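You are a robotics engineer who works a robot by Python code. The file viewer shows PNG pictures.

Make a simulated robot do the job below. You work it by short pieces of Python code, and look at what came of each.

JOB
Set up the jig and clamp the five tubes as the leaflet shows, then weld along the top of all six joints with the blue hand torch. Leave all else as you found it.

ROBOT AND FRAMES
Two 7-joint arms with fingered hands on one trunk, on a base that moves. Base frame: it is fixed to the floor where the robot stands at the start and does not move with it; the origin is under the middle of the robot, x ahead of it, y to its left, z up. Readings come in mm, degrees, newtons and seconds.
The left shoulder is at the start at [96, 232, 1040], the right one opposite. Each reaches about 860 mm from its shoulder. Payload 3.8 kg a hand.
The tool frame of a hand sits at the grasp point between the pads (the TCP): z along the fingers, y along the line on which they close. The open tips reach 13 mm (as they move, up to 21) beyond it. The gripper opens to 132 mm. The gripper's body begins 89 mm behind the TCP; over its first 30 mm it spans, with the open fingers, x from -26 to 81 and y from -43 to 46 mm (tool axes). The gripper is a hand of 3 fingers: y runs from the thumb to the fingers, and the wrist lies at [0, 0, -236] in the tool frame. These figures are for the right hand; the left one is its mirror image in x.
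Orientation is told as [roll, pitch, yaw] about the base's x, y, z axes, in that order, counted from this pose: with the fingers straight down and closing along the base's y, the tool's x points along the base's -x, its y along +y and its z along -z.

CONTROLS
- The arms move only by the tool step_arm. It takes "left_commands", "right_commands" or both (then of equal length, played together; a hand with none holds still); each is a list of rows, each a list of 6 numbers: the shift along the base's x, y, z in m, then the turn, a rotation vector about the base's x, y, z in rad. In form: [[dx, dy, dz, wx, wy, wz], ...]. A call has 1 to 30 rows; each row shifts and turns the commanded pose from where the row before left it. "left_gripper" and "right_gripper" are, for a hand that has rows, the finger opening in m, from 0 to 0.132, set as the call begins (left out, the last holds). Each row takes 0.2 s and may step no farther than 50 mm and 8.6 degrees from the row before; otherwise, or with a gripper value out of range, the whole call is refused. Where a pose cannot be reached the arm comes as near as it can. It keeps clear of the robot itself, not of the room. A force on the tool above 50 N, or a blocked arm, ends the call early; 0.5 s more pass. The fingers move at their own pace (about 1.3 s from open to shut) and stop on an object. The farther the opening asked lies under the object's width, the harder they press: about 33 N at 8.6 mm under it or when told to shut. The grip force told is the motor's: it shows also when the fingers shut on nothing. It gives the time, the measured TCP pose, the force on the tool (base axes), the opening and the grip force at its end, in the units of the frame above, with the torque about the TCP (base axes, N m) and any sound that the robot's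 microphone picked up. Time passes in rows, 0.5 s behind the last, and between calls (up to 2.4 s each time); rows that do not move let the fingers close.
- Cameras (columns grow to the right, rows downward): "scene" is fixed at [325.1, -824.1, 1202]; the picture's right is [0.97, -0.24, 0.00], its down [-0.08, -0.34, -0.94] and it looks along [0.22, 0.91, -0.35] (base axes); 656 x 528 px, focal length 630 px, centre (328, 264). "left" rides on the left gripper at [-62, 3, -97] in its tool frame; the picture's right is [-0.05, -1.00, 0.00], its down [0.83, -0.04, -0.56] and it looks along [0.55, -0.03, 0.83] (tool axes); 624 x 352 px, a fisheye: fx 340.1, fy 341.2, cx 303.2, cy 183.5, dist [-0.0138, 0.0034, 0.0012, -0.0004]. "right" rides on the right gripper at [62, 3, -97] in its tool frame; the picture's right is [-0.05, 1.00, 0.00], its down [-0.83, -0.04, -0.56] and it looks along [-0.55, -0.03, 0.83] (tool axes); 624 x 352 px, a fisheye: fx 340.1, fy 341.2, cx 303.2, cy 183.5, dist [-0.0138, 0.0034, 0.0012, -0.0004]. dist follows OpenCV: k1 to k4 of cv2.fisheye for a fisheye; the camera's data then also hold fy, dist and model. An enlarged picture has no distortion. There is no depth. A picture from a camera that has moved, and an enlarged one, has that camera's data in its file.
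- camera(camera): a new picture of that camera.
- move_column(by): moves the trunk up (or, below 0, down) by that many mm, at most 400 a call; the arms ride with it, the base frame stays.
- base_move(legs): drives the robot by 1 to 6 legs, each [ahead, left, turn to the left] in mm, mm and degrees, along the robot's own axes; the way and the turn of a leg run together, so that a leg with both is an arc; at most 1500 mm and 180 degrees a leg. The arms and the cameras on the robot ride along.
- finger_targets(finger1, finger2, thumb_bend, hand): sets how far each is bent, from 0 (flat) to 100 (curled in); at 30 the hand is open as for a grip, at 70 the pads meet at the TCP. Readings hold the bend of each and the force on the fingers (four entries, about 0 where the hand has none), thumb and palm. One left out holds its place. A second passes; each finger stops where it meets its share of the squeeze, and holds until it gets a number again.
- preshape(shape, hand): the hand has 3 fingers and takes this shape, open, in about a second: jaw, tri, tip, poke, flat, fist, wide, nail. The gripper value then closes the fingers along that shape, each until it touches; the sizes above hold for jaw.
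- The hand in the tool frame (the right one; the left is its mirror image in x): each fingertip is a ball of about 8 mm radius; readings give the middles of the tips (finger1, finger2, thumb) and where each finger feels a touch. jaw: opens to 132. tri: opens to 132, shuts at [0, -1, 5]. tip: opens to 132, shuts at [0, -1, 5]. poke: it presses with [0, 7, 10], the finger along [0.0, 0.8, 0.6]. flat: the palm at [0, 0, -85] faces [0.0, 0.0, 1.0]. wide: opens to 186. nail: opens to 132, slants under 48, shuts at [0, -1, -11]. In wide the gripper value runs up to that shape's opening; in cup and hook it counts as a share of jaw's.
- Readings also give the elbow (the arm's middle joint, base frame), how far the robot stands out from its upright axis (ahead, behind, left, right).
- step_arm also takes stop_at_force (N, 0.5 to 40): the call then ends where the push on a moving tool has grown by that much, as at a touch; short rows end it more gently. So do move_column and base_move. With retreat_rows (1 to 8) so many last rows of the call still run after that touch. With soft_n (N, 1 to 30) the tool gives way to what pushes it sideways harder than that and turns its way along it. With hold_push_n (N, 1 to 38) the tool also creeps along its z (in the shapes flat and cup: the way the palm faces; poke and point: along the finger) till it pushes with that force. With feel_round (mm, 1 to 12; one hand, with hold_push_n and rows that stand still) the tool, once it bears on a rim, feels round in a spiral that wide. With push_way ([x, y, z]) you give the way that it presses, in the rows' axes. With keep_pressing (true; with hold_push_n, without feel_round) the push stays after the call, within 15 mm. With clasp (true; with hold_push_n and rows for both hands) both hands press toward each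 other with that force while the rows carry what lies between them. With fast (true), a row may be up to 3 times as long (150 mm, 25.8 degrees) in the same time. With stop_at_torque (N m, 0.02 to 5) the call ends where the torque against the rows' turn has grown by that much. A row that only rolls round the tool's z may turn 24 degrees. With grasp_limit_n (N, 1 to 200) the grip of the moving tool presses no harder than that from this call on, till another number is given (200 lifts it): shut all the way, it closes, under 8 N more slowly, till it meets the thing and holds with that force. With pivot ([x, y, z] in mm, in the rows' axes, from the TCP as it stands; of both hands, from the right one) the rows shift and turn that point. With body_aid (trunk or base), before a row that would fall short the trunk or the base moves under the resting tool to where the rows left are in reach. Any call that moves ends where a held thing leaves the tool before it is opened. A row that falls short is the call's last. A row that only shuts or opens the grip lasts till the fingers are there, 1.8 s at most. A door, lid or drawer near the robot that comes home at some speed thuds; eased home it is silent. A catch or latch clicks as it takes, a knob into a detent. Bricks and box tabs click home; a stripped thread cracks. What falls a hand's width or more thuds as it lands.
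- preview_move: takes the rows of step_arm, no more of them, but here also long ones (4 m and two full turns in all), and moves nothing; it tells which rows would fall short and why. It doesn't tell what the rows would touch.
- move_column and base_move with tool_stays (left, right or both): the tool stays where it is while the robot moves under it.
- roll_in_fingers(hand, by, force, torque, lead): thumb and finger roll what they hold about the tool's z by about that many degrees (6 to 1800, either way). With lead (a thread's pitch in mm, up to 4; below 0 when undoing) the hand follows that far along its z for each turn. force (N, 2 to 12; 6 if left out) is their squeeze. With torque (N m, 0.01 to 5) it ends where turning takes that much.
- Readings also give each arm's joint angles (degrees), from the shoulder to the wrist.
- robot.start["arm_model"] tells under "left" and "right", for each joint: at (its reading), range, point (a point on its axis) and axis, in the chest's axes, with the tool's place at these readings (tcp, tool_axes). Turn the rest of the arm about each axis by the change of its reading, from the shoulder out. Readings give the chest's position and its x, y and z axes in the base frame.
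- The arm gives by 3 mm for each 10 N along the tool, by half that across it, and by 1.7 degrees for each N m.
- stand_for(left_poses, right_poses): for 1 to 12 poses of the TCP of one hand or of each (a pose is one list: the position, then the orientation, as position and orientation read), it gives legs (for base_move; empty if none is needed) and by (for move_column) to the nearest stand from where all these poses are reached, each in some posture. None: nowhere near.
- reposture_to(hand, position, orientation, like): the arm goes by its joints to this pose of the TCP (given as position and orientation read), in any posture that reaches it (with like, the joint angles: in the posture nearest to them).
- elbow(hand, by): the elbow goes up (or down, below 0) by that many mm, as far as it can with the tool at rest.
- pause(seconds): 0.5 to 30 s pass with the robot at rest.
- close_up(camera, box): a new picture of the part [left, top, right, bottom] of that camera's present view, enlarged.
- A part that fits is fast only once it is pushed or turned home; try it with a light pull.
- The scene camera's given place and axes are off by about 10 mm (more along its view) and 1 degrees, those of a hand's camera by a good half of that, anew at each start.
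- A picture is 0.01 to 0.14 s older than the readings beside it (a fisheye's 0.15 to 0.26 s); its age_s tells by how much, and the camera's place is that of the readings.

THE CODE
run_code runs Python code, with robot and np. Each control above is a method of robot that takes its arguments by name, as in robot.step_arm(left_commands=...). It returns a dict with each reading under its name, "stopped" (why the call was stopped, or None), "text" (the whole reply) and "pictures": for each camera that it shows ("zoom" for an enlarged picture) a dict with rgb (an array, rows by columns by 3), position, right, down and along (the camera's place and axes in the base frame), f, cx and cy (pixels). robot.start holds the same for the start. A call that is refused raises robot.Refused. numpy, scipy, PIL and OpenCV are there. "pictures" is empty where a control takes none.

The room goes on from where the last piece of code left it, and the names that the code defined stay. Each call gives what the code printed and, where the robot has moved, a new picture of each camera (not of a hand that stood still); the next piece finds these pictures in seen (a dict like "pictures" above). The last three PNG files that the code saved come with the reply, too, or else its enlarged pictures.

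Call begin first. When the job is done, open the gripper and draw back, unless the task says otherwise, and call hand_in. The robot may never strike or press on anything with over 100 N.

Request:
begin()

```text
The code runs in /workdir/runs/start0.
time_s: 0.0
left_position: [507.5, 17.4, 1081.0]
left_orientation: [0.0, 0.0, 0.0]
left_force: [-0.5, -0.8, -0.7]
left_moment: [0.02, 0.01, 0.02]
left_finger_gap: 131.8
left_finger_force: 0.1
left_shape: jaw
left_bend: [30.0, 30.0, 30.0]
left_finger forces: [0.0, 0.0, 0.1, 0.0, 0.1, 0.0]
left_fingertips: [[-12.4, 74.4, 5.6], [11.9, 73.7, 5.4], [-0.7, -74.9, 4.0]]
left_joint angles: [148.5, 42.5, -75.0, 70.9, -64.1, 109.4, -23.4]
left_elbow: [371.1, 258.4, 1206.2]
right_position: [285.7, -237.0, 1078.9]
right_orientation: [-0.1, -0.1, -0.1]
right_force: [-0.4, -0.1, -0.3]
right_moment: [0.0, -0.03, 0.03]
right_finger_gap: 131.9
right_finger_force: 0.1
right_shape: jaw
right_bend: [30.0, 30.0, 30.0]
right_finger forces: [0.0, 0.0, 0.0, 0.1, 0.0, 0.0]
right_fingertips: [[11.7, 73.6, 4.7], [-12.3, 73.8, 4.8], [0.0, -75.2, 4.2]]
right_joint angles: [46.8, 136.7, 28.6, 119.6, -29.6, 97.9, 143.4]
right_elbow: [98.2, -462.0, 1246.2]
trunk travel left (down, up): [-325.0, 157.0]
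robot x, y, heading: [-0.6, 1.2, 0.2]
stands out: [594.0, 283.0, 330.0, 539.0]
chest position: [51.6, -0.7, 1025.8]
chest axes: [[0.8578, 0.0, -0.514], [0.0, 1.0, 0.0], [0.514, 0.0, 0.8578]]
at 0 s; pictures: scene, right, left
```

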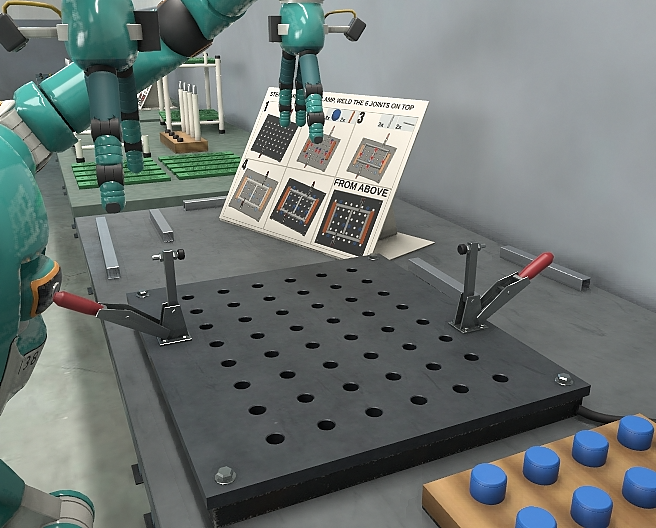

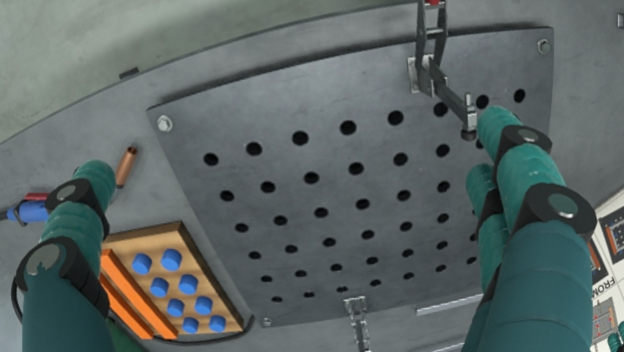

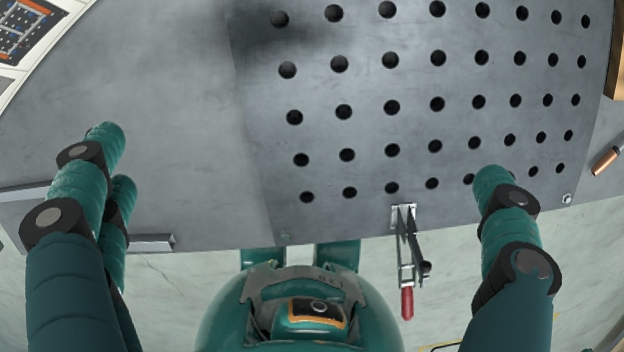

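```python
import numpy as np, cv2
from PIL import Image
print(robot.start.keys())
print(robot.start['arm_model'])
for k,v in robot.start['pictures'].items():
    print(k,{a:b for a,b in v.items() if a!='rgb'})
r=robot.close_up(camera='scene',box=[210,80,440,265])
print(r['text'])
```

```text
dict_keys(['stopped', 'text', 'time_s', 'left_position', 'left_orientation', 'left_force', 'left_moment', 'left_finger_gap', 'left_finger_force', 'left_shape', 'left_bend', 'left_finger forces', 'left_fingertips', 'left_joint angles', 'left_elbow', 'right_position', 'right_orientation', 'right_force', 'right_moment', 'right_finger_gap', 'right_finger_force', 'right_shape', 'right_bend', 'right_finger forces', 'right_fingertips', 'right_joint angles', 'right_elbow', 'trunk travel left (down, up)', 'robot x, y, heading', 'stands out', 'chest position', 'chest axes', 'pictures', 'arm_model'])
{'left': {'at': [148.53, 42.52, -75.05, 70.91, -64.13, 109.43, -23.39], 'range': [[-66.0, 170.0], [-23.0, 147.0], [-147.0, 147.0], [2.0, 144.0], [-164.0, 164.0], [-115.0, 115.0], [-172.0, 172.0]], 'point': [[20.0, 173.9, 0.0], [30.7, 231.7, 36.1], [76.3, 249.2, 119.6], [182.7, 261.1, 320.4], [210.2, 193.3, 388.1], [240.7, 18.2, 484.9], [268.9, 18.1, 437.7]], 'axis': [[0.0, -0.9553, -0.2955], [-0.8529, -0.1543, 0.4988], [-0.4719, -0.181, -0.8629], [0.8816, -0.1015, -0.4609], [-0.1503, 0.8653, -0.4782], [0.7872, 0.3974, 0.4716], [-0.514, 0.0003, 0.8578]], 'slides': [False, False, False, False, False, False, False], 'tcp': [362.1, 18.1, 282.1], 'tool_axes': [[-0.8578, -0.0005, -0.514], [-0.0003, 1.0, -0.0005], [0.514, -0.0003, -0.8578]]}, 'right': {'at': [46.78, 136.68, 28.61, 119.56, -29.55, 97.93, 143.4], 'range': [[-66.0, 170.0], [-23.0, 147.0], [-147.0, 147.0], [2.0, 144.0], [-164.0, 164.0], [-115.0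, 115.0], [-172.0, 172.0]], 'point': [[20.0, -173.9, 0.0], [34.9, -241.0, 6.1], [0.2, -311.8, 62.2], [-72.0, -462.2, 217.0], [-35.4, -398.1, 284.0], [52.8, -237.3, 369.5], [81.1, -237.3, 322.3]], 'axis': [[0.0, -0.9553, 0.2955], [-0.6848, -0.2153, -0.6962], [-0.3587, -0.732, 0.5793], [-0.8848, 0.4644, 0.0389], [0.4357, 0.7948, 0.4224], [-0.6881, 0.5966, -0.4129], [0.5145, 0.0, -0.8575]], 'slides': [False, False, False, False, False, False, False], 'tcp': [174.4, -237.3, 166.8], 'tool_axes': [[-0.8575, 0.0005, -0.5145], [0.0004, 1.0, 0.0003], [0.5145, 0.0, -0.8575]]}}
scene {'position': array([ 325.1, -824.1, 1202. ]), 'right': array([ 0.9711, -0.2386,  0.    ]), 'down': array([-0.0831, -0.3381, -0.9374]), 'along': array([ 0.2236,  0.9104, -0.3482]), 'f': 630.1, 'cx': 328.0, 'cy': 264.0, 'age_s': 0.027}
right {'position': array([ 225.6, -232.1, 1176.7]), 'right': array([0.0541, 0.9985, 0.0022]), 'down': array([ 0.8306, -0.0462,  0.5549]), 'along': array([ 0.5543, -0.0283, -0.8318]), 'f': 340.1, 'cx': 303.2, 'cy': 183.5, 'fy': 341.2, 'dist': array([-0.0138,  0.0034,  0.0012, -0.0004]), 'model': 'fisheye', 'age_s': 0.207}
left {'position': array([ 570. ,   21.9, 1177.2]), 'right': array([ 0.0518, -0.9986,  0.0015]), 'down': array([-0.8305, -0.0423,  0.5554]), 'along': array([-0.5546, -0.03  , -0.8316]), 'f': 340.1, 'cx': 303.2, 'cy': 183.5, 'fy': 341.2, 'dist': array([-0.0138,  0.0034,  0.0012, -0.0004]), 'model': 'fisheye', 'age_s': 0.191}
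2.85 times; it has an f, cx and cy of its own
at 0 s; pictures: 002_zoom.png
```

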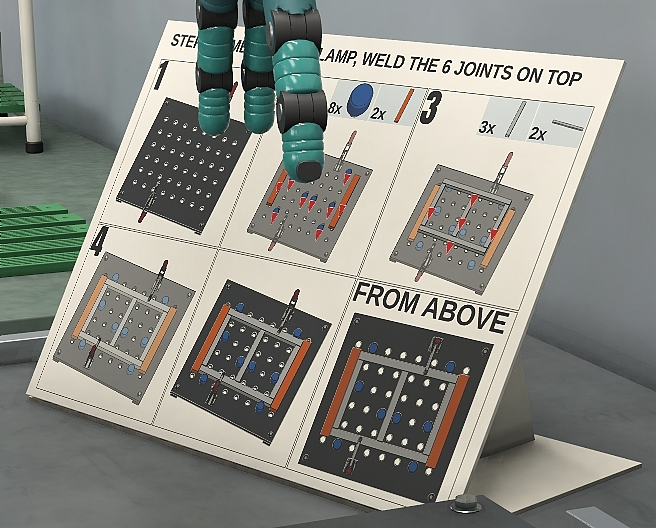

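```python
from scipy.spatial.transform import Rotation as Rot
import json, os
np.set_printoptions(precision=1,suppress=True,linewidth=160)
def ray(p,u,v):
    f=p['f']; fy=p.get('fy',f)
    x=(u-p['cx'])/f; y=(v-p['cy'])/fy
    if p.get('model')=='fisheye':
        td=np.hypot(x,y); k=p['dist']; t=td
        for _ in range(20):
            t=t-(t*(1+k[0]*t**2+k[1]*t**4+k[2]*t**6+k[3]*t**8)-td)/(1+3*k[0]*t**2+5*k[1]*t**4+7*k[2]*t**6+9*k[3]*t**8)
        s=np.sin(t)/td if td>1e-9 else 1
        d=np.array([x*s,y*s,np.cos(t)])
    else:
        d=np.array([x,y,1.]); d/=np.linalg.norm(d)
    D=d[0]*np.array(p['right'])+d[1]*np.array(p['down'])+d[2]*np.array(p['along'])
    return np.array(p['position'],float),D/np.linalg.norm(D)
def onz(p,u,v,z):
    o,d=ray(p,u,v); return o+d*(z-o[2])/d[2]
def proj(p,P):
    P=np.atleast_2d(np.array(P,float))-np.array(p['position'])
    x=P@np.array(p['right']); y=P@np.array(p['down']); z=P@np.array(p['along'])
    f=p['f']; fy=p.get('fy',f)
    if p.get('model')=='fisheye':
        r=np.hypot(x,y); t=np.arctan2(r,z); k=p['dist']
        td=t*(1+k[0]*t**2+k[1]*t**4+k[2]*t**6+k[3]*t**8)
        s=td/np.maximum(r,1e-9)
        out=np.stack([p['cx']+f*x*s,p['cy']+fy*y*s],1)
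    else:
        out=np.stack([p['cx']+f*x/z,p['cy']+fy*y/z],1)
    return out if len(out)>1 else out[0]
def tri(*obs):
    A=np.zeros((3,3)); b=np.zeros(3); R=[]
    for p,u,v in obs:
        o,d=ray(p,u,v); M=np.eye(3)-np.outer(d,d); A+=M; b+=M@o; R.append((o,M))
    X=np.linalg.solve(A,b)
    return X,[round(float(np.linalg.norm(M@(X-o))),1) for o,M in R]
S0=robot.start['pictures']
print('bolt near right',tri((S0['scene'],225,474),(S0['right'],164,123),(S0['left'],567,199)))
print('bolt near left',tri((S0['scene'],143,293),(S0['right'],544,46),(S0['left'],286,236)))
print('bolt far right',tri((S0['scene'],564,379),(S0['right'],267,322)))
print('hole near right',tri((S0['scene'],275,439),(S0['right'],211,159),(S0['left'],560,168)))
print('hole near left',tri((S0['scene'],186,298),(S0['right'],519,95),(S0['left'],306,197)))
print('hole far right',tri((S0['scene'],500,378),(S0['right'],277,299)))
print('clamp handle',tri((S0['scene'],56,298),(S0['left'],407,318)))
r=robot.close_up(camera='scene',box=[30,180,300,400])
r2=robot.close_up(camera='scene',box=[390,200,620,385])
r3=robot.close_up(camera='right',box=[0,130,280,350])
```

```text
bolt near right (array([ 348.4, -387.7,  858.3]), [4.0, 3.3, 1.0])
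bolt near left (array([270.6,  29.7, 855.7]), [3.3, 2.8, 3.0])
bolt far right (array([ 707.4, -318.6,  859. ]), [3.0, 3.0])
hole near right (array([ 397.6, -344.1,  854.5]), [4.6, 3.8, 1.0])
hole near left (array([330.7,   7. , 852.1]), [5.4, 3.9, 3.1])
hole far right (array([ 646.3, -295.2,  855.6]), [3.2, 3.2])
clamp handle (array([ 188.3, -140.4,  926.9]), [1.3, 1.3])
at 0 s; pictures: 003_zoom.png, 004_zoom.png, 005_zoom.png
```

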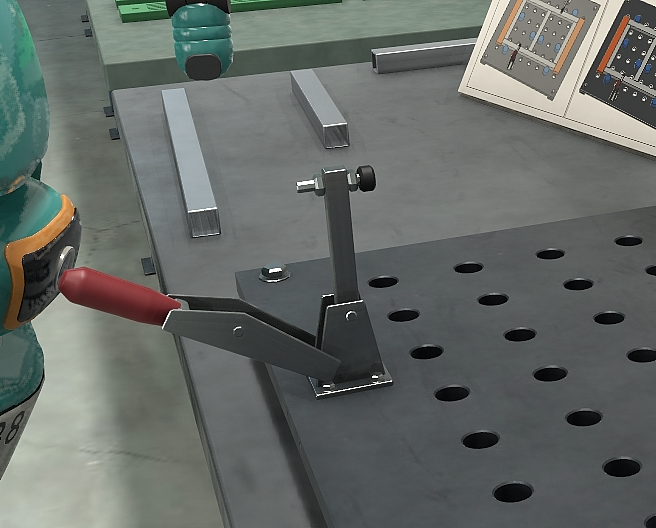

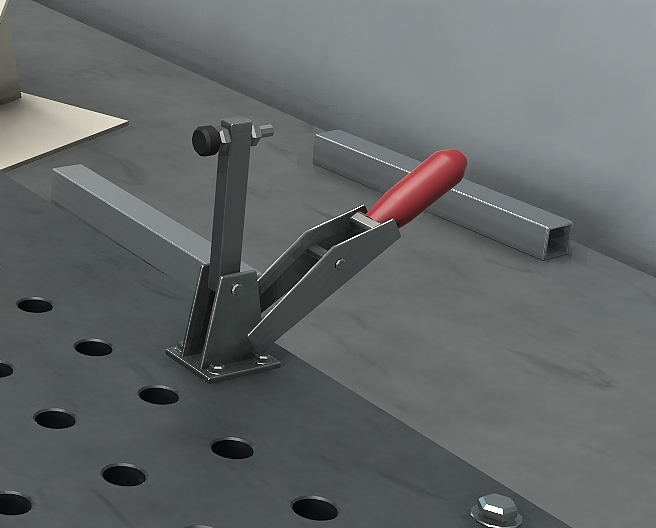

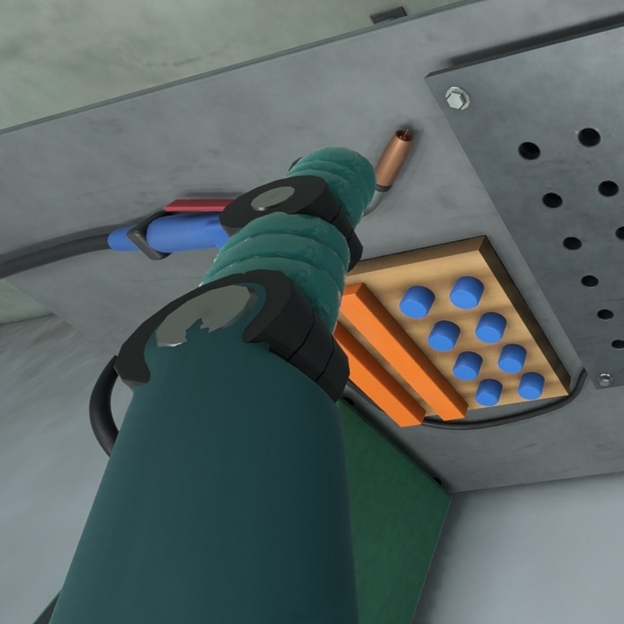

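```python
R0=np.diag([-1.,1,-1])
def o2R(o): return Rot.from_euler('xyz',o,degrees=True).as_matrix()@R0
def R2o(R): return Rot.from_matrix(R@R0).as_euler('xyz',degrees=True)
ST=dict(robot.start)
def upd(r):
    for k,v in r.items():
        if k not in('pictures',): ST[k]=v
    return r
def pose(h): return np.array(ST[h+'_position'],float), o2R(ST[h+'_orientation'])
def rows_to(p0,Ra,p1,Rb,step=40,astep=7,n=None):
    d=np.array(p1,float)-p0; w=Rot.from_matrix(Rb@Ra.T).as_rotvec()
    if n is None: n=int(max(1,np.ceil(np.linalg.norm(d)/step),np.ceil(np.degrees(np.linalg.norm(w))/astep)))
    return [list(d/n/1000)+list(w/n)]*n
def show(h,r=None):
    r=r or ST
    print(h,'pos',np.array(ST[h+'_position']),'ori',np.array(ST[h+'_orientation']),'F',np.array(ST[h+'_force']),'M',ST[h+'_moment'],'gap',ST[h+'_finger_gap'],'gf',ST[h+'_finger_force'],'J',np.round(ST[h+'_joint angles']),'stop:',r.get('stopped'))
def goto(h,p=None,o=None,R=None,grip=None,step=40,astep=7,quiet=False,**kw):
    p0,Ra=pose(h)
    if p is None: p=p0
    Rb=R if R is not None else (o2R(o) if o is not None else Ra)
    rows=rows_to(p0,Ra,p,Rb,step,astep)
    while rows:
        a={h+'_commands':[list(map(float,x)) for x in rows[:30]]}
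        if grip is not None: a[h+'_gripper']=grip/1000
        r=upd(robot.step_arm(**a,**kw)); rows=rows[30:]
        if r['stopped']: break
    if not quiet: show(h,r)
    return r
def prev(h,p,o=None,R=None):
    p0,Ra=pose(h); Rb=R if R is not None else o2R(o)
    rows=rows_to(p0,Ra,p,Rb,100,20)
    r=robot.preview_move(**{h+'_commands':[list(map(float,x)) for x in rows]})
    print(r['text']); return r
sc=S0['scene']
for n,(u,v) in dict(leafBL=(220,219),tubeA0=(114,279),tubeA1=(100,224),tubeB0=(168,241),tubeB1=(155,214),tubeC0=(185,210),tubeE0=(584,291),tubeE1=(500,257),tubeD=(409,272),tablecorner=(76,217),leafbase=(434,243)).items():
    print(n,onz(sc,u,v,820))
print(tri((sc,114,279),(S0['left'],174,249)))
prev('left',[507,0,1150],[0,0,-60])
```

```text
leafBL [410.8 500.8 820. ]
tubeA0 [213.6 189.8 820. ]
tubeA1 [163.  523.2 820. ]
tubeB0 [300.8 372.2 820. ]
tubeB1 [274.3 574.8 820. ]
tubeC0 [339.8 592.8 820. ]
tubeE0 [929.6 -38.2 820. ]
tubeE1 [878.8 136.1 820. ]
tubeD [693.6 104.6 820. ]
tablecorner [107.4 591.2 820. ]
leafbase [794.8 238.3 820. ]
(array([208.8, 199.9, 821.2]), [6.0, 6.0])
every row is in reach
left fingertips at the last pose, as now bent (base frame): [[576.0, 27.0, 1145.0], [564.0, 48.0, 1145.0], [441.0, -37.0, 1146.0]]
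at 0 s; pictures: scene
```

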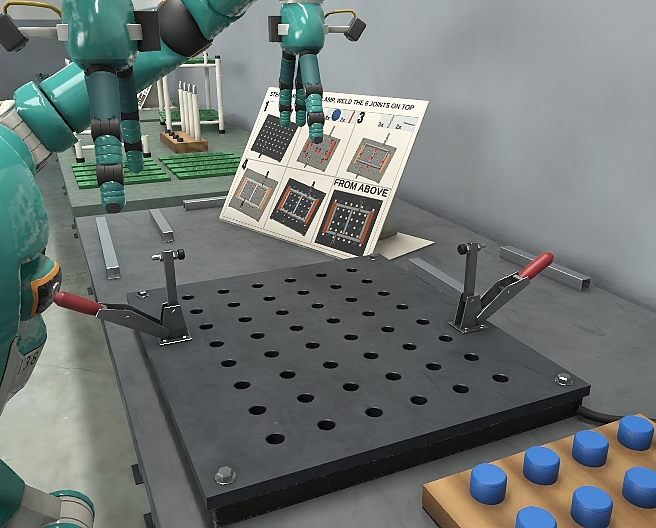

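```python
goto('left',[480,150,1200],[0,0,-60])
r=robot.close_up(camera='scene',box=[255,80,440,180])
r=robot.close_up(camera='scene',box=[285,105,400,190])
r=robot.close_up(camera='scene',box=[295,170,400,260])
```

```text
left pos [ 482.1  139.5 1189.5] ori [ -0.2  -0.2 -55. ] F [-0.5 -0.4  0.4] M [0.03, -0.02, -0.01] gap 131.8 gf 0.1 J [169.  56. -97.  66. -49. 115. -96.] stop: None
at 2 s; pictures: scene, left, 009_zoom.png, 010_zoom.png, 011_zoom.png
```

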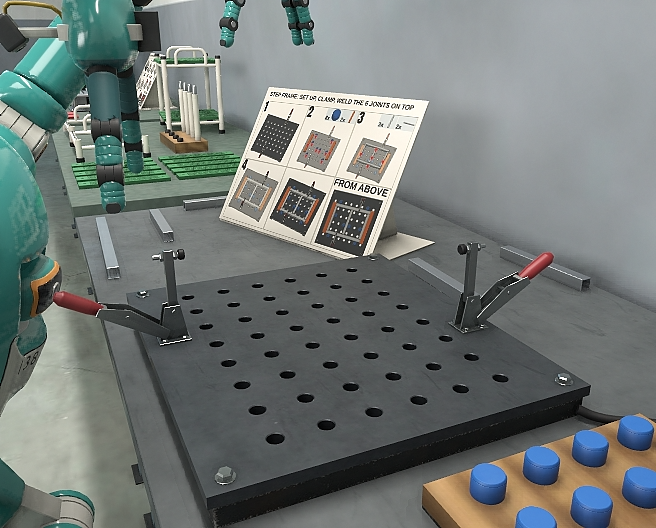

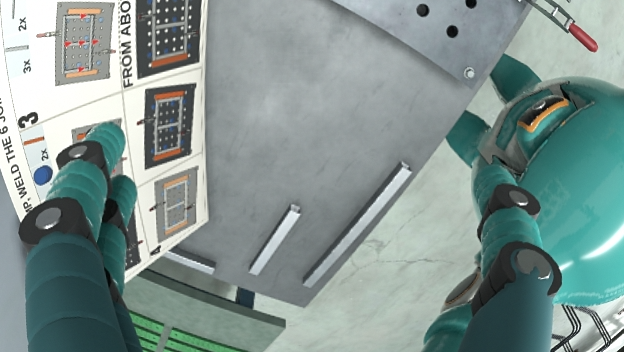

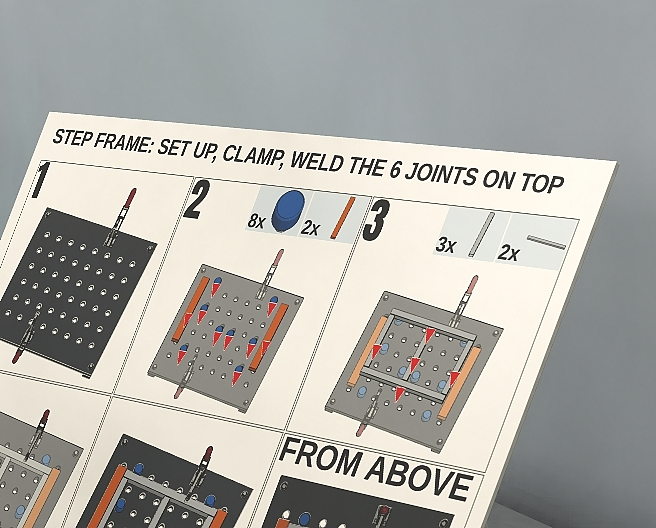

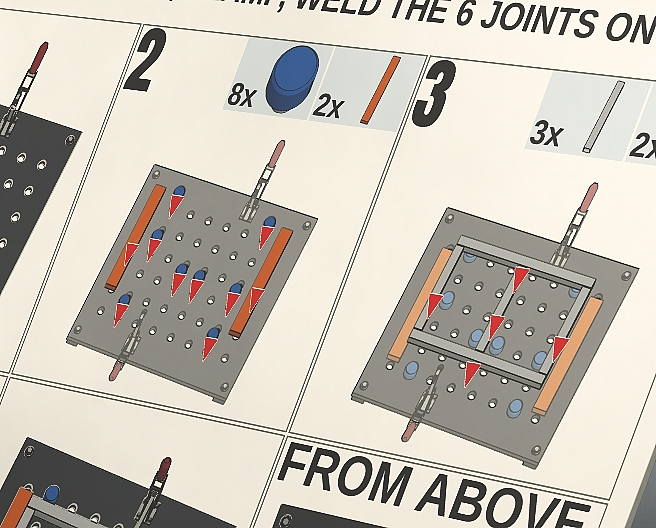

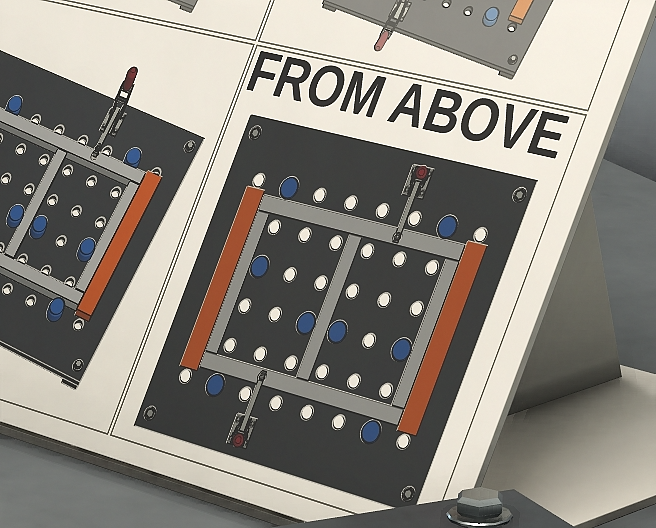

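```python
def save(name,img):
    Image.fromarray(np.ascontiguousarray(img)).save(name)
z=r['pictures']['zoom']['rgb']
src=np.float32([[259,180],[481,234],[403,441],[185,376]])
dst=np.float32([[150,150],[850,150],[850,650],[150,650]])
H=cv2.getPerspectiveTransform(src,dst)
save('above.png',cv2.warpPerspective(z,H,(1000,800),flags=cv2.INTER_CUBIC))
r2=robot.close_up(camera='scene',box=[285,105,390,190])
z2=r2['pictures']['zoom']['rgb']
save('p2.png',cv2.resize(z2,None,fx=2,fy=2,interpolation=cv2.INTER_CUBIC))
r3=robot.close_up(camera='scene',box=[222,160,327,245])
z3=r3['pictures']['zoom']['rgb']
save('p4.png',cv2.resize(z3,None,fx=2,fy=2,interpolation=cv2.INTER_CUBIC))
```

```text
at 2 s; pictures: above.png, p2.png, p4.png
```

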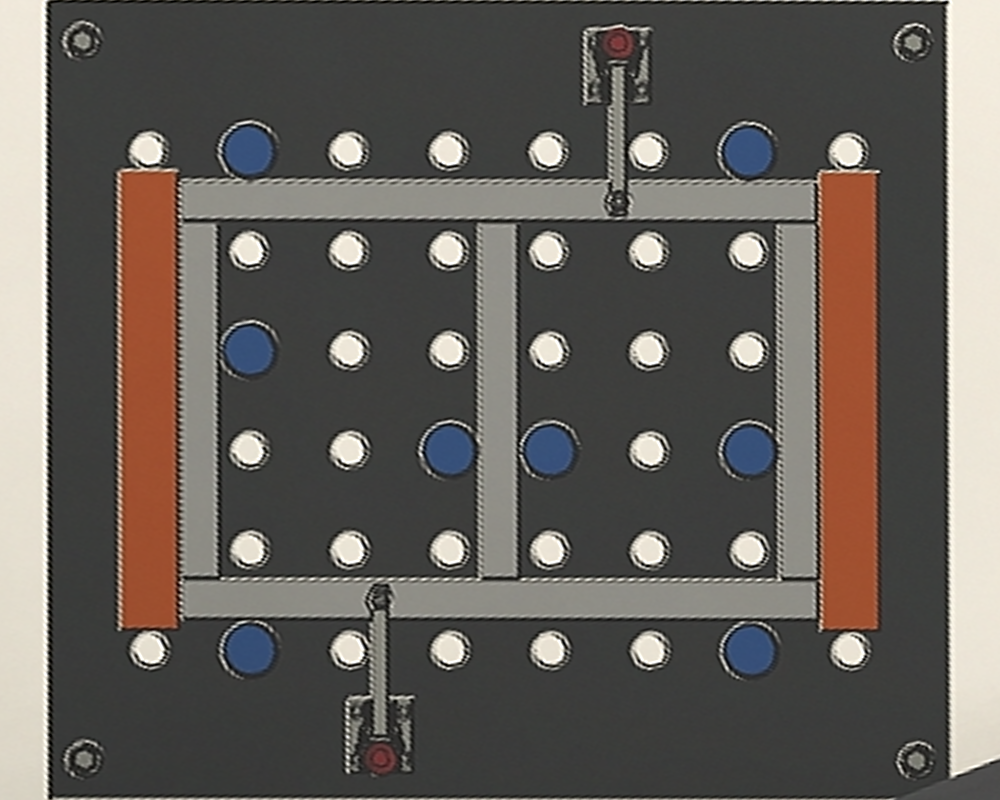

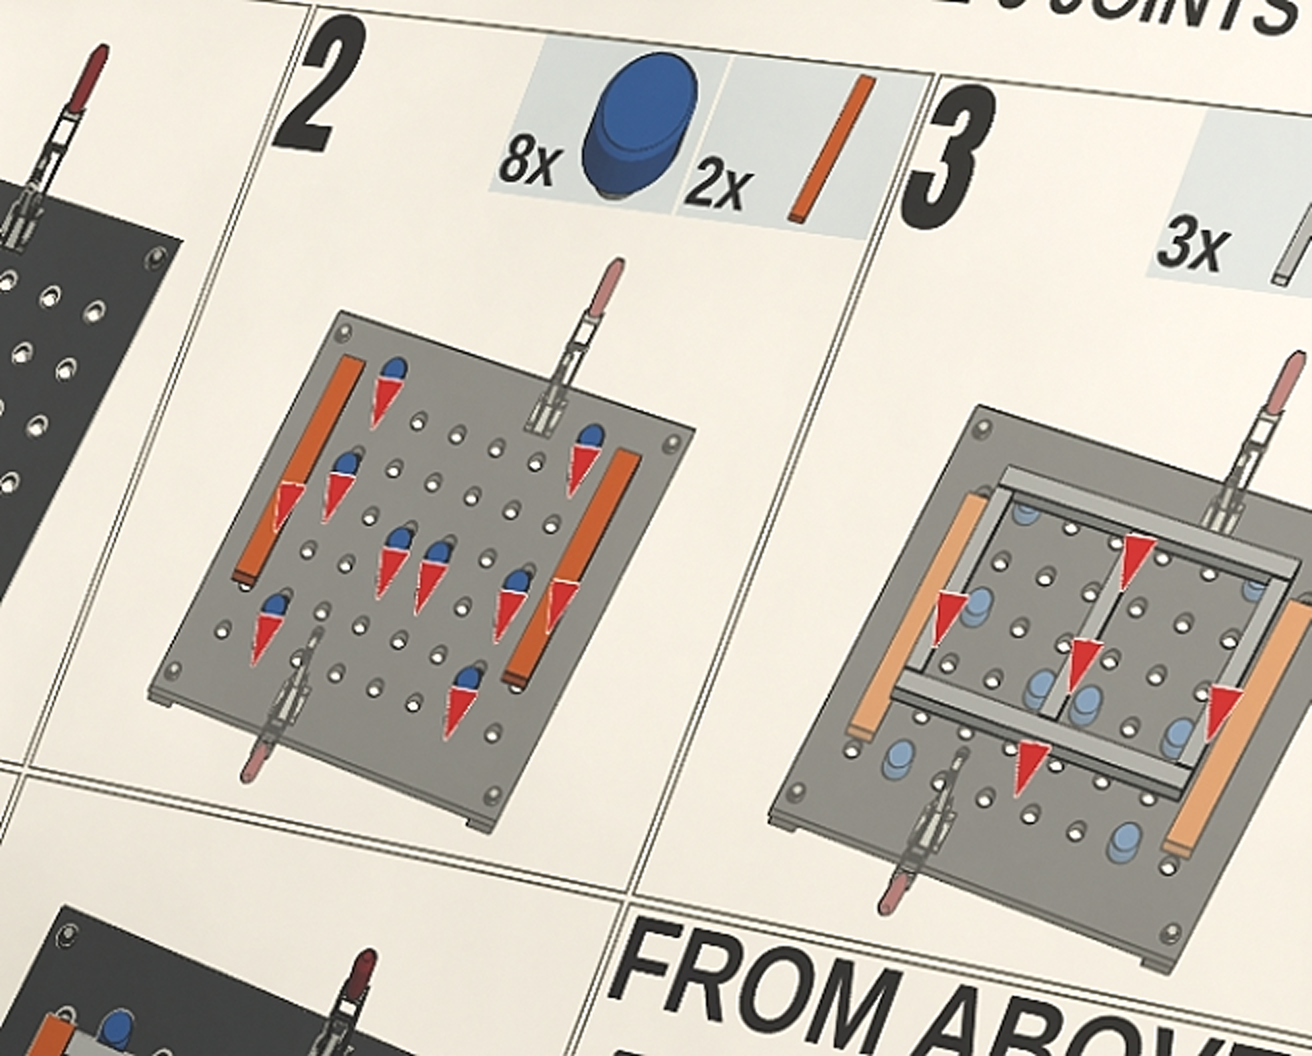

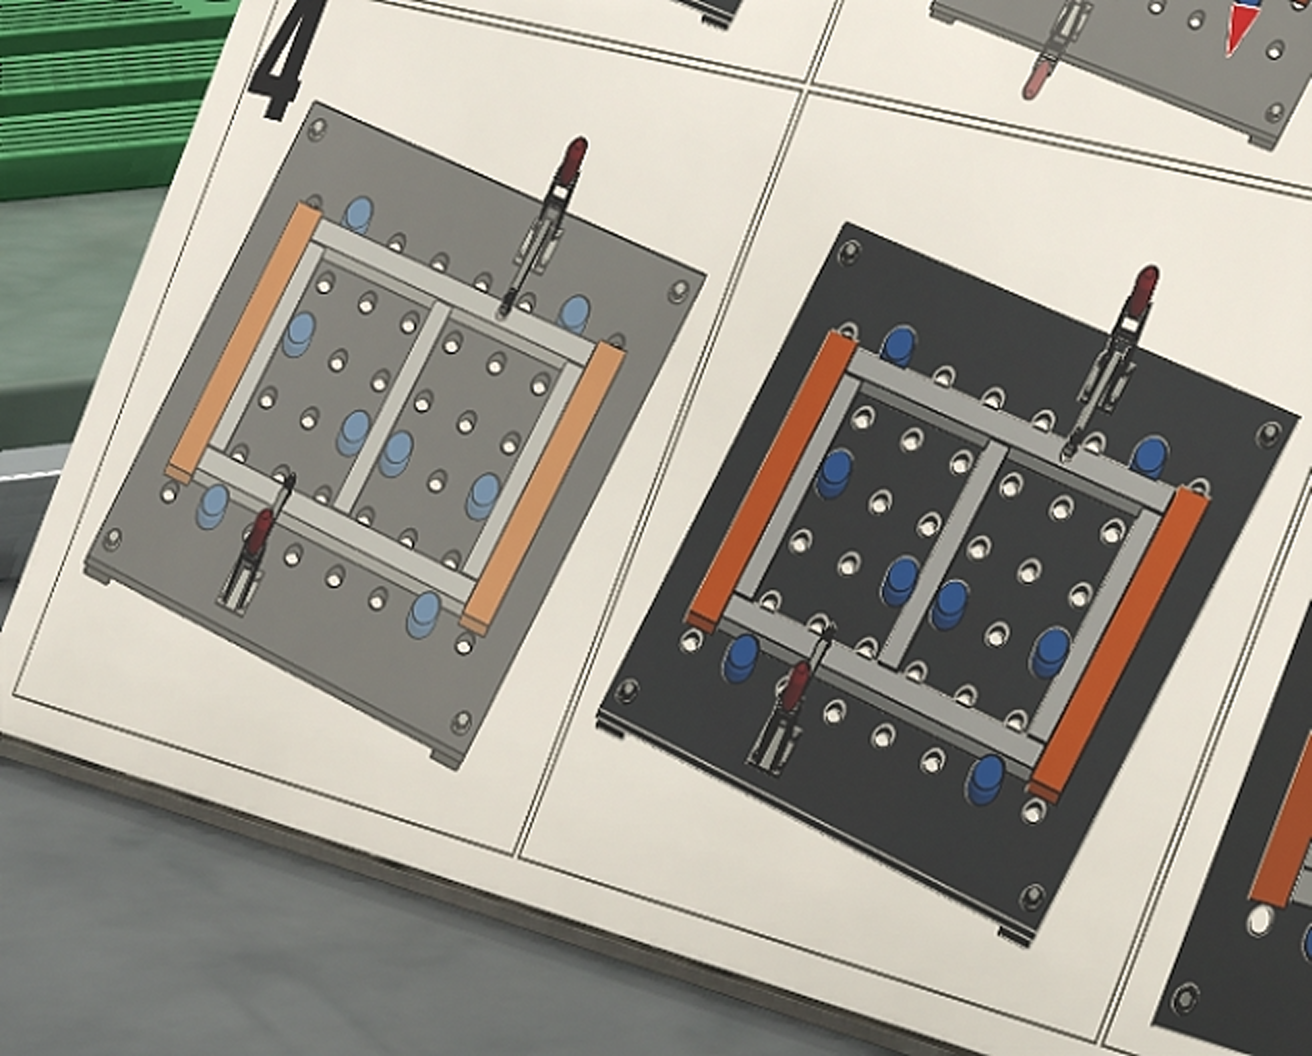

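```python
LOG=[]
def snap(h,tag=''):
    r=robot.camera(camera=h); p=r['pictures'][h]
    p=dict(p); p['h']=h; p['tag']=tag
    if h!='scene': p['tcp'],p['R']=pose(h)
    LOG.append(p); return p
pl=snap('left','l1'); pr=snap('right','r0')
goto('right',[330,-580,1100],[0,0,10])
pr1=snap('right','r1')
save('a.png',cv2.resize(pr1['rgb'],None,fx=2,fy=2,interpolation=cv2.INTER_CUBIC))
```

```text
right pos [ 329.  -581.2 1099.4] ori [ 0.2  0.3 10.1] F [-0.9  0.   0.5] M [-0.01, -0.02, 0.01] gap 131.9 gf 0.1 J [ 68. 134. -28.  75. -57. 112.  67.] stop: None
at 5 s; pictures: scene, right, a.png
```

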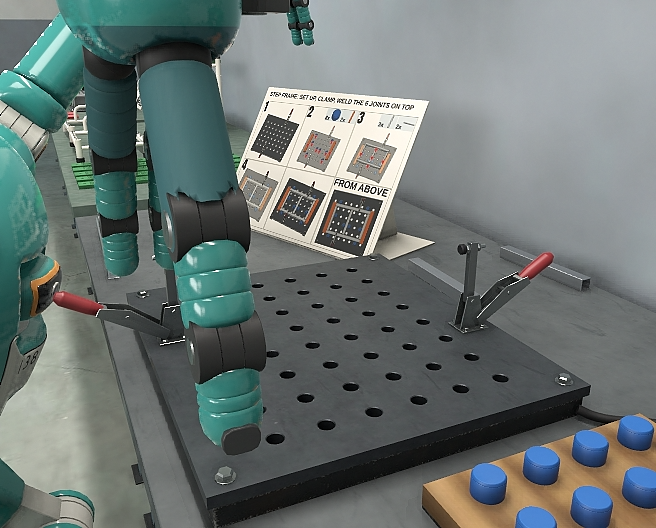

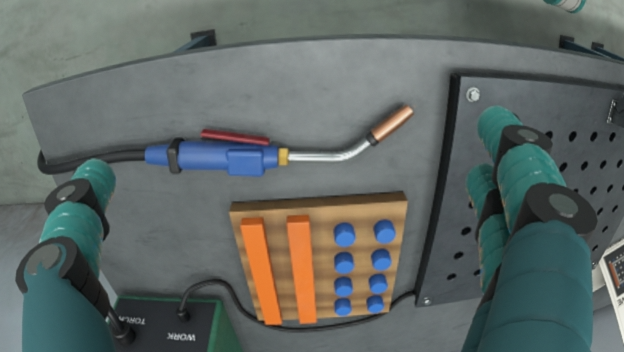

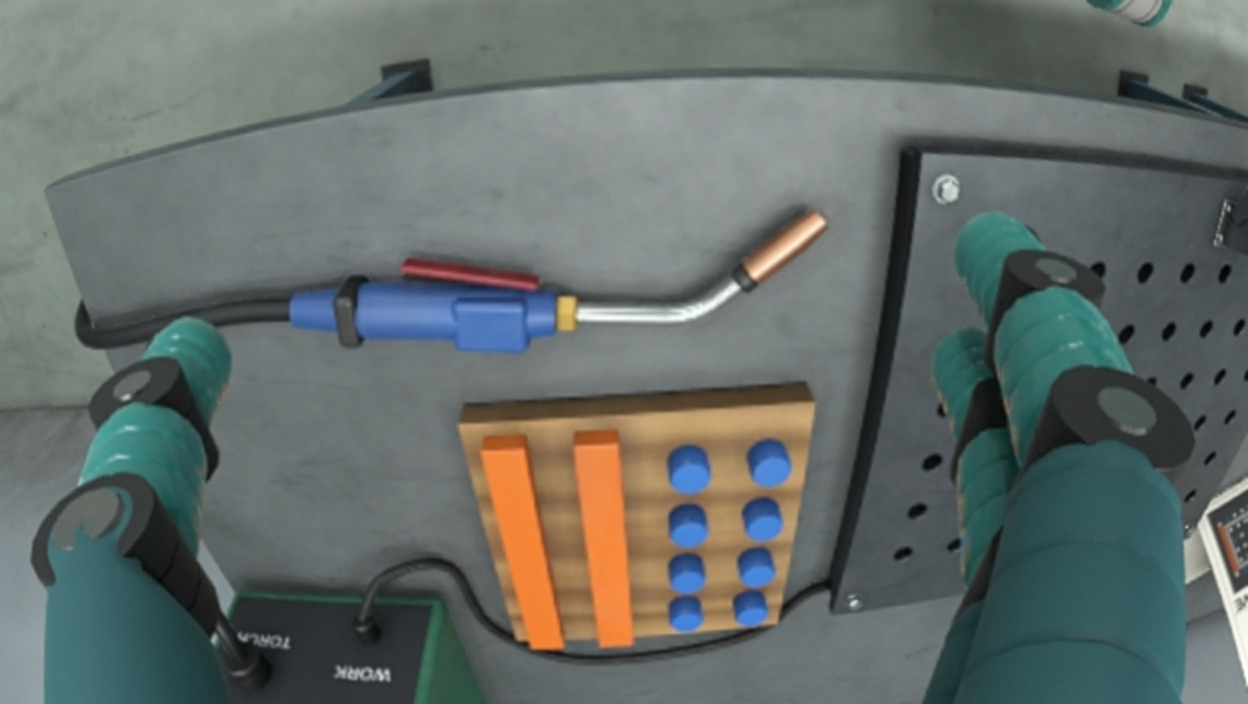

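```python
r=robot.close_up(camera='right',box=[130,90,430,200]); save('b.png',r['pictures']['zoom']['rgb'])
goto('right',[480,-620,1080],[0,-35,-10])
pr2=snap('right','r2')
save('a.png',cv2.resize(pr2['rgb'][::-1,::-1],None,fx=2,fy=2,interpolation=cv2.INTER_CUBIC))
```

```text
right pos [ 481.5 -619.8 1081.7] ori [ -0.1 -35.1  -9.7] F [0.1 0.3 0.2] M [0.0, 0.01, 0.01] gap 131.9 gf 0.1 J [ 77. 130. -40.  82. -60.  70.  89.] stop: None
at 6 s; pictures: scene, right, b.png, a.png
```

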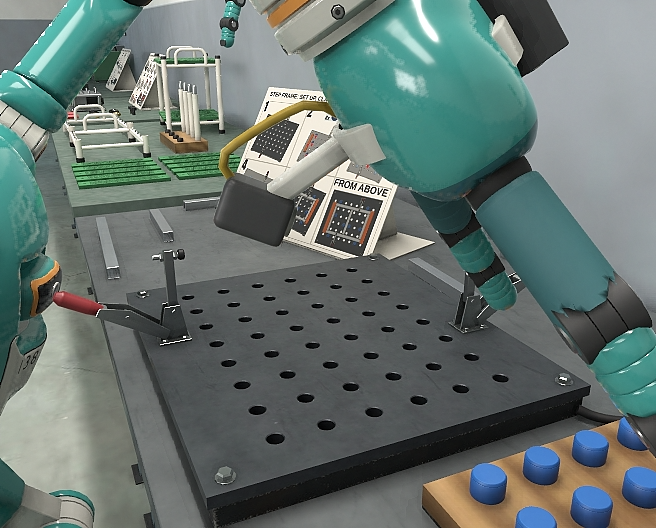

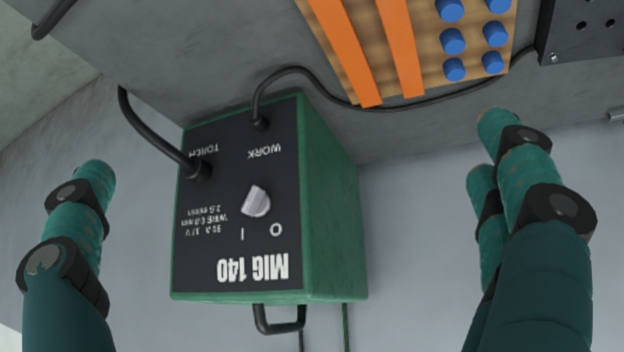

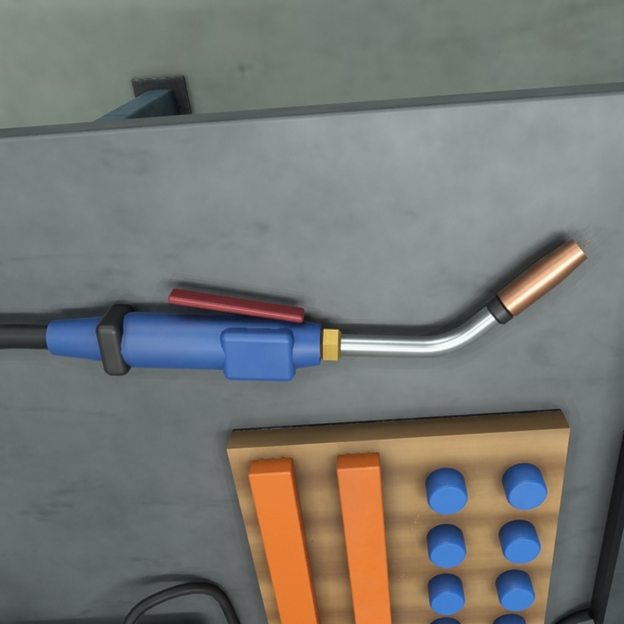

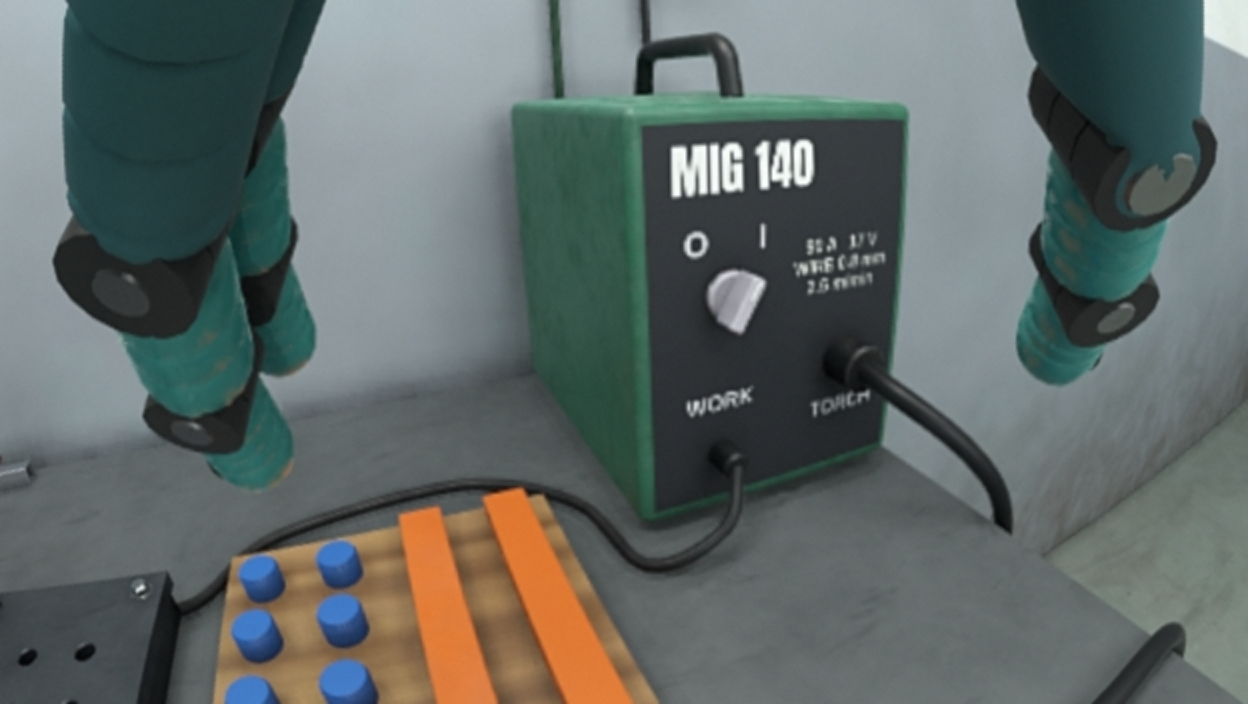

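```python
r=robot.close_up(camera='right',box=[165,135,305,295]); save('b.png',r['pictures']['zoom']['rgb'][::-1,::-1])
```

```text
at 6 s; pictures: b.png
```

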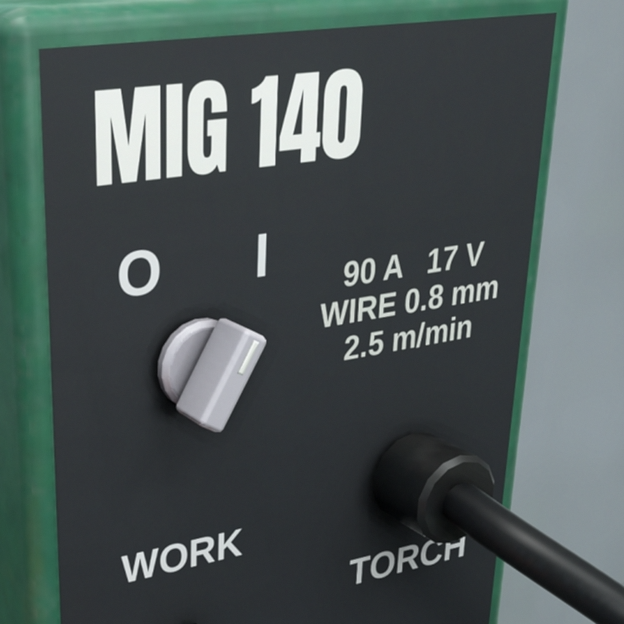

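```python
CAL={'right':[],'left':[]}
goto('left',[400,330,1130],[0,0,-30])
goto('right',[400,-400,1100],[0,0,10])
def still(h,n=2):
    return upd(robot.step_arm(**{h+'_commands':[[0]*6]*n}))
for p,o in [([400,-200,1030],[0,0,10]),([470,-150,1020],[0,15,10]),([480,-230,1010],[0,0,60]),([500,-120,1020],[0,15,-35]),([470,-220,1000],[-10,10,100]),([420,-120,1080],[15,10,20])]:
    goto('right',p,o); still('right')
    CAL['right'].append(snap('right','cal'))
save('a.png',np.vstack([np.hstack([CAL['right'][i]['rgb'],CAL['right'][i+1]['rgb']]) for i in (0,2,4)]))
```

```text
left pos [ 441.7  234.5 1155.8] ori [  0.3  -0.4 -42.7] F [ 1.5 -0.1 -0.2] M [0.0, -0.02, 0.0] gap 131.8 gf 0.1 J [170.  76. -98.  87. -51. 114. -82.] stop: None
right pos [ 398.7 -400.1 1100. ] ori [-0.5  0.4  9.6] F [ 0.  -0.2 -0.5] M [0.03, -0.03, 0.0] gap 131.9 gf 0.0 J [ 41. 139.   7.  90. -43. 103.  96.] stop: None
right pos [ 399.5 -198.4 1027.8] ori [-0.1 -0.1 10. ] F [ 0.   0.5 -0.2] M [0.0, -0.01, -0.01] gap 131.9 gf 0.0 J [ 11. 144.  47. 107. -41.  87. 131.] stop: None
right pos [ 434.1 -174.2 1026. ] ori [ 0.3  6.5 10. ] F [-0.6  0.  -0.9] M [-0.02, -0.01, 0.0] gap 131.9 gf 0.1 J [-25. 147.  86.  93. -52. 104. 138.] stop: None
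right pos [ 479.6 -233.1 1007.8] ori [-0.1  0.3 60.1] F [-0.8 -0.1  0.2] M [0.02, 0.02, 0.01] gap 131.9 gf 0.1 J [-31. 140.  88.  92. -62. 101.  79.] stop: None
right pos [ 485.2 -204.1 1011.2] ori [ 2.5  3.7 35. ] F [-0.5  0.6 -0.8] M [-0.02, -0.03, -0.02] gap 131.9 gf 0.1 J [-30. 147.  86.  85. -58. 103. 104.] stop: None
right pos [ 471.2 -220.5 1001.5] ori [-10.    9.7 100. ] F [ 0.8  0.6 -0.1] M [-0.02, -0.02, 0.0] gap 131.9 gf 0.1 J [-31. 139.  92. 106. -73.  99.  50.] stop: None
right pos [ 456.5 -189.  1025.7] ori [-2.5  5.9 74.4] F [-0.3 -0.6 -0.2] M [0.01, 0.0, -0.02] gap 131.9 gf 0.1 J [-29. 147.  92.  94. -63. 106.  75.] stop: None
at 22 s; pictures: scene, right, left, a.png
```

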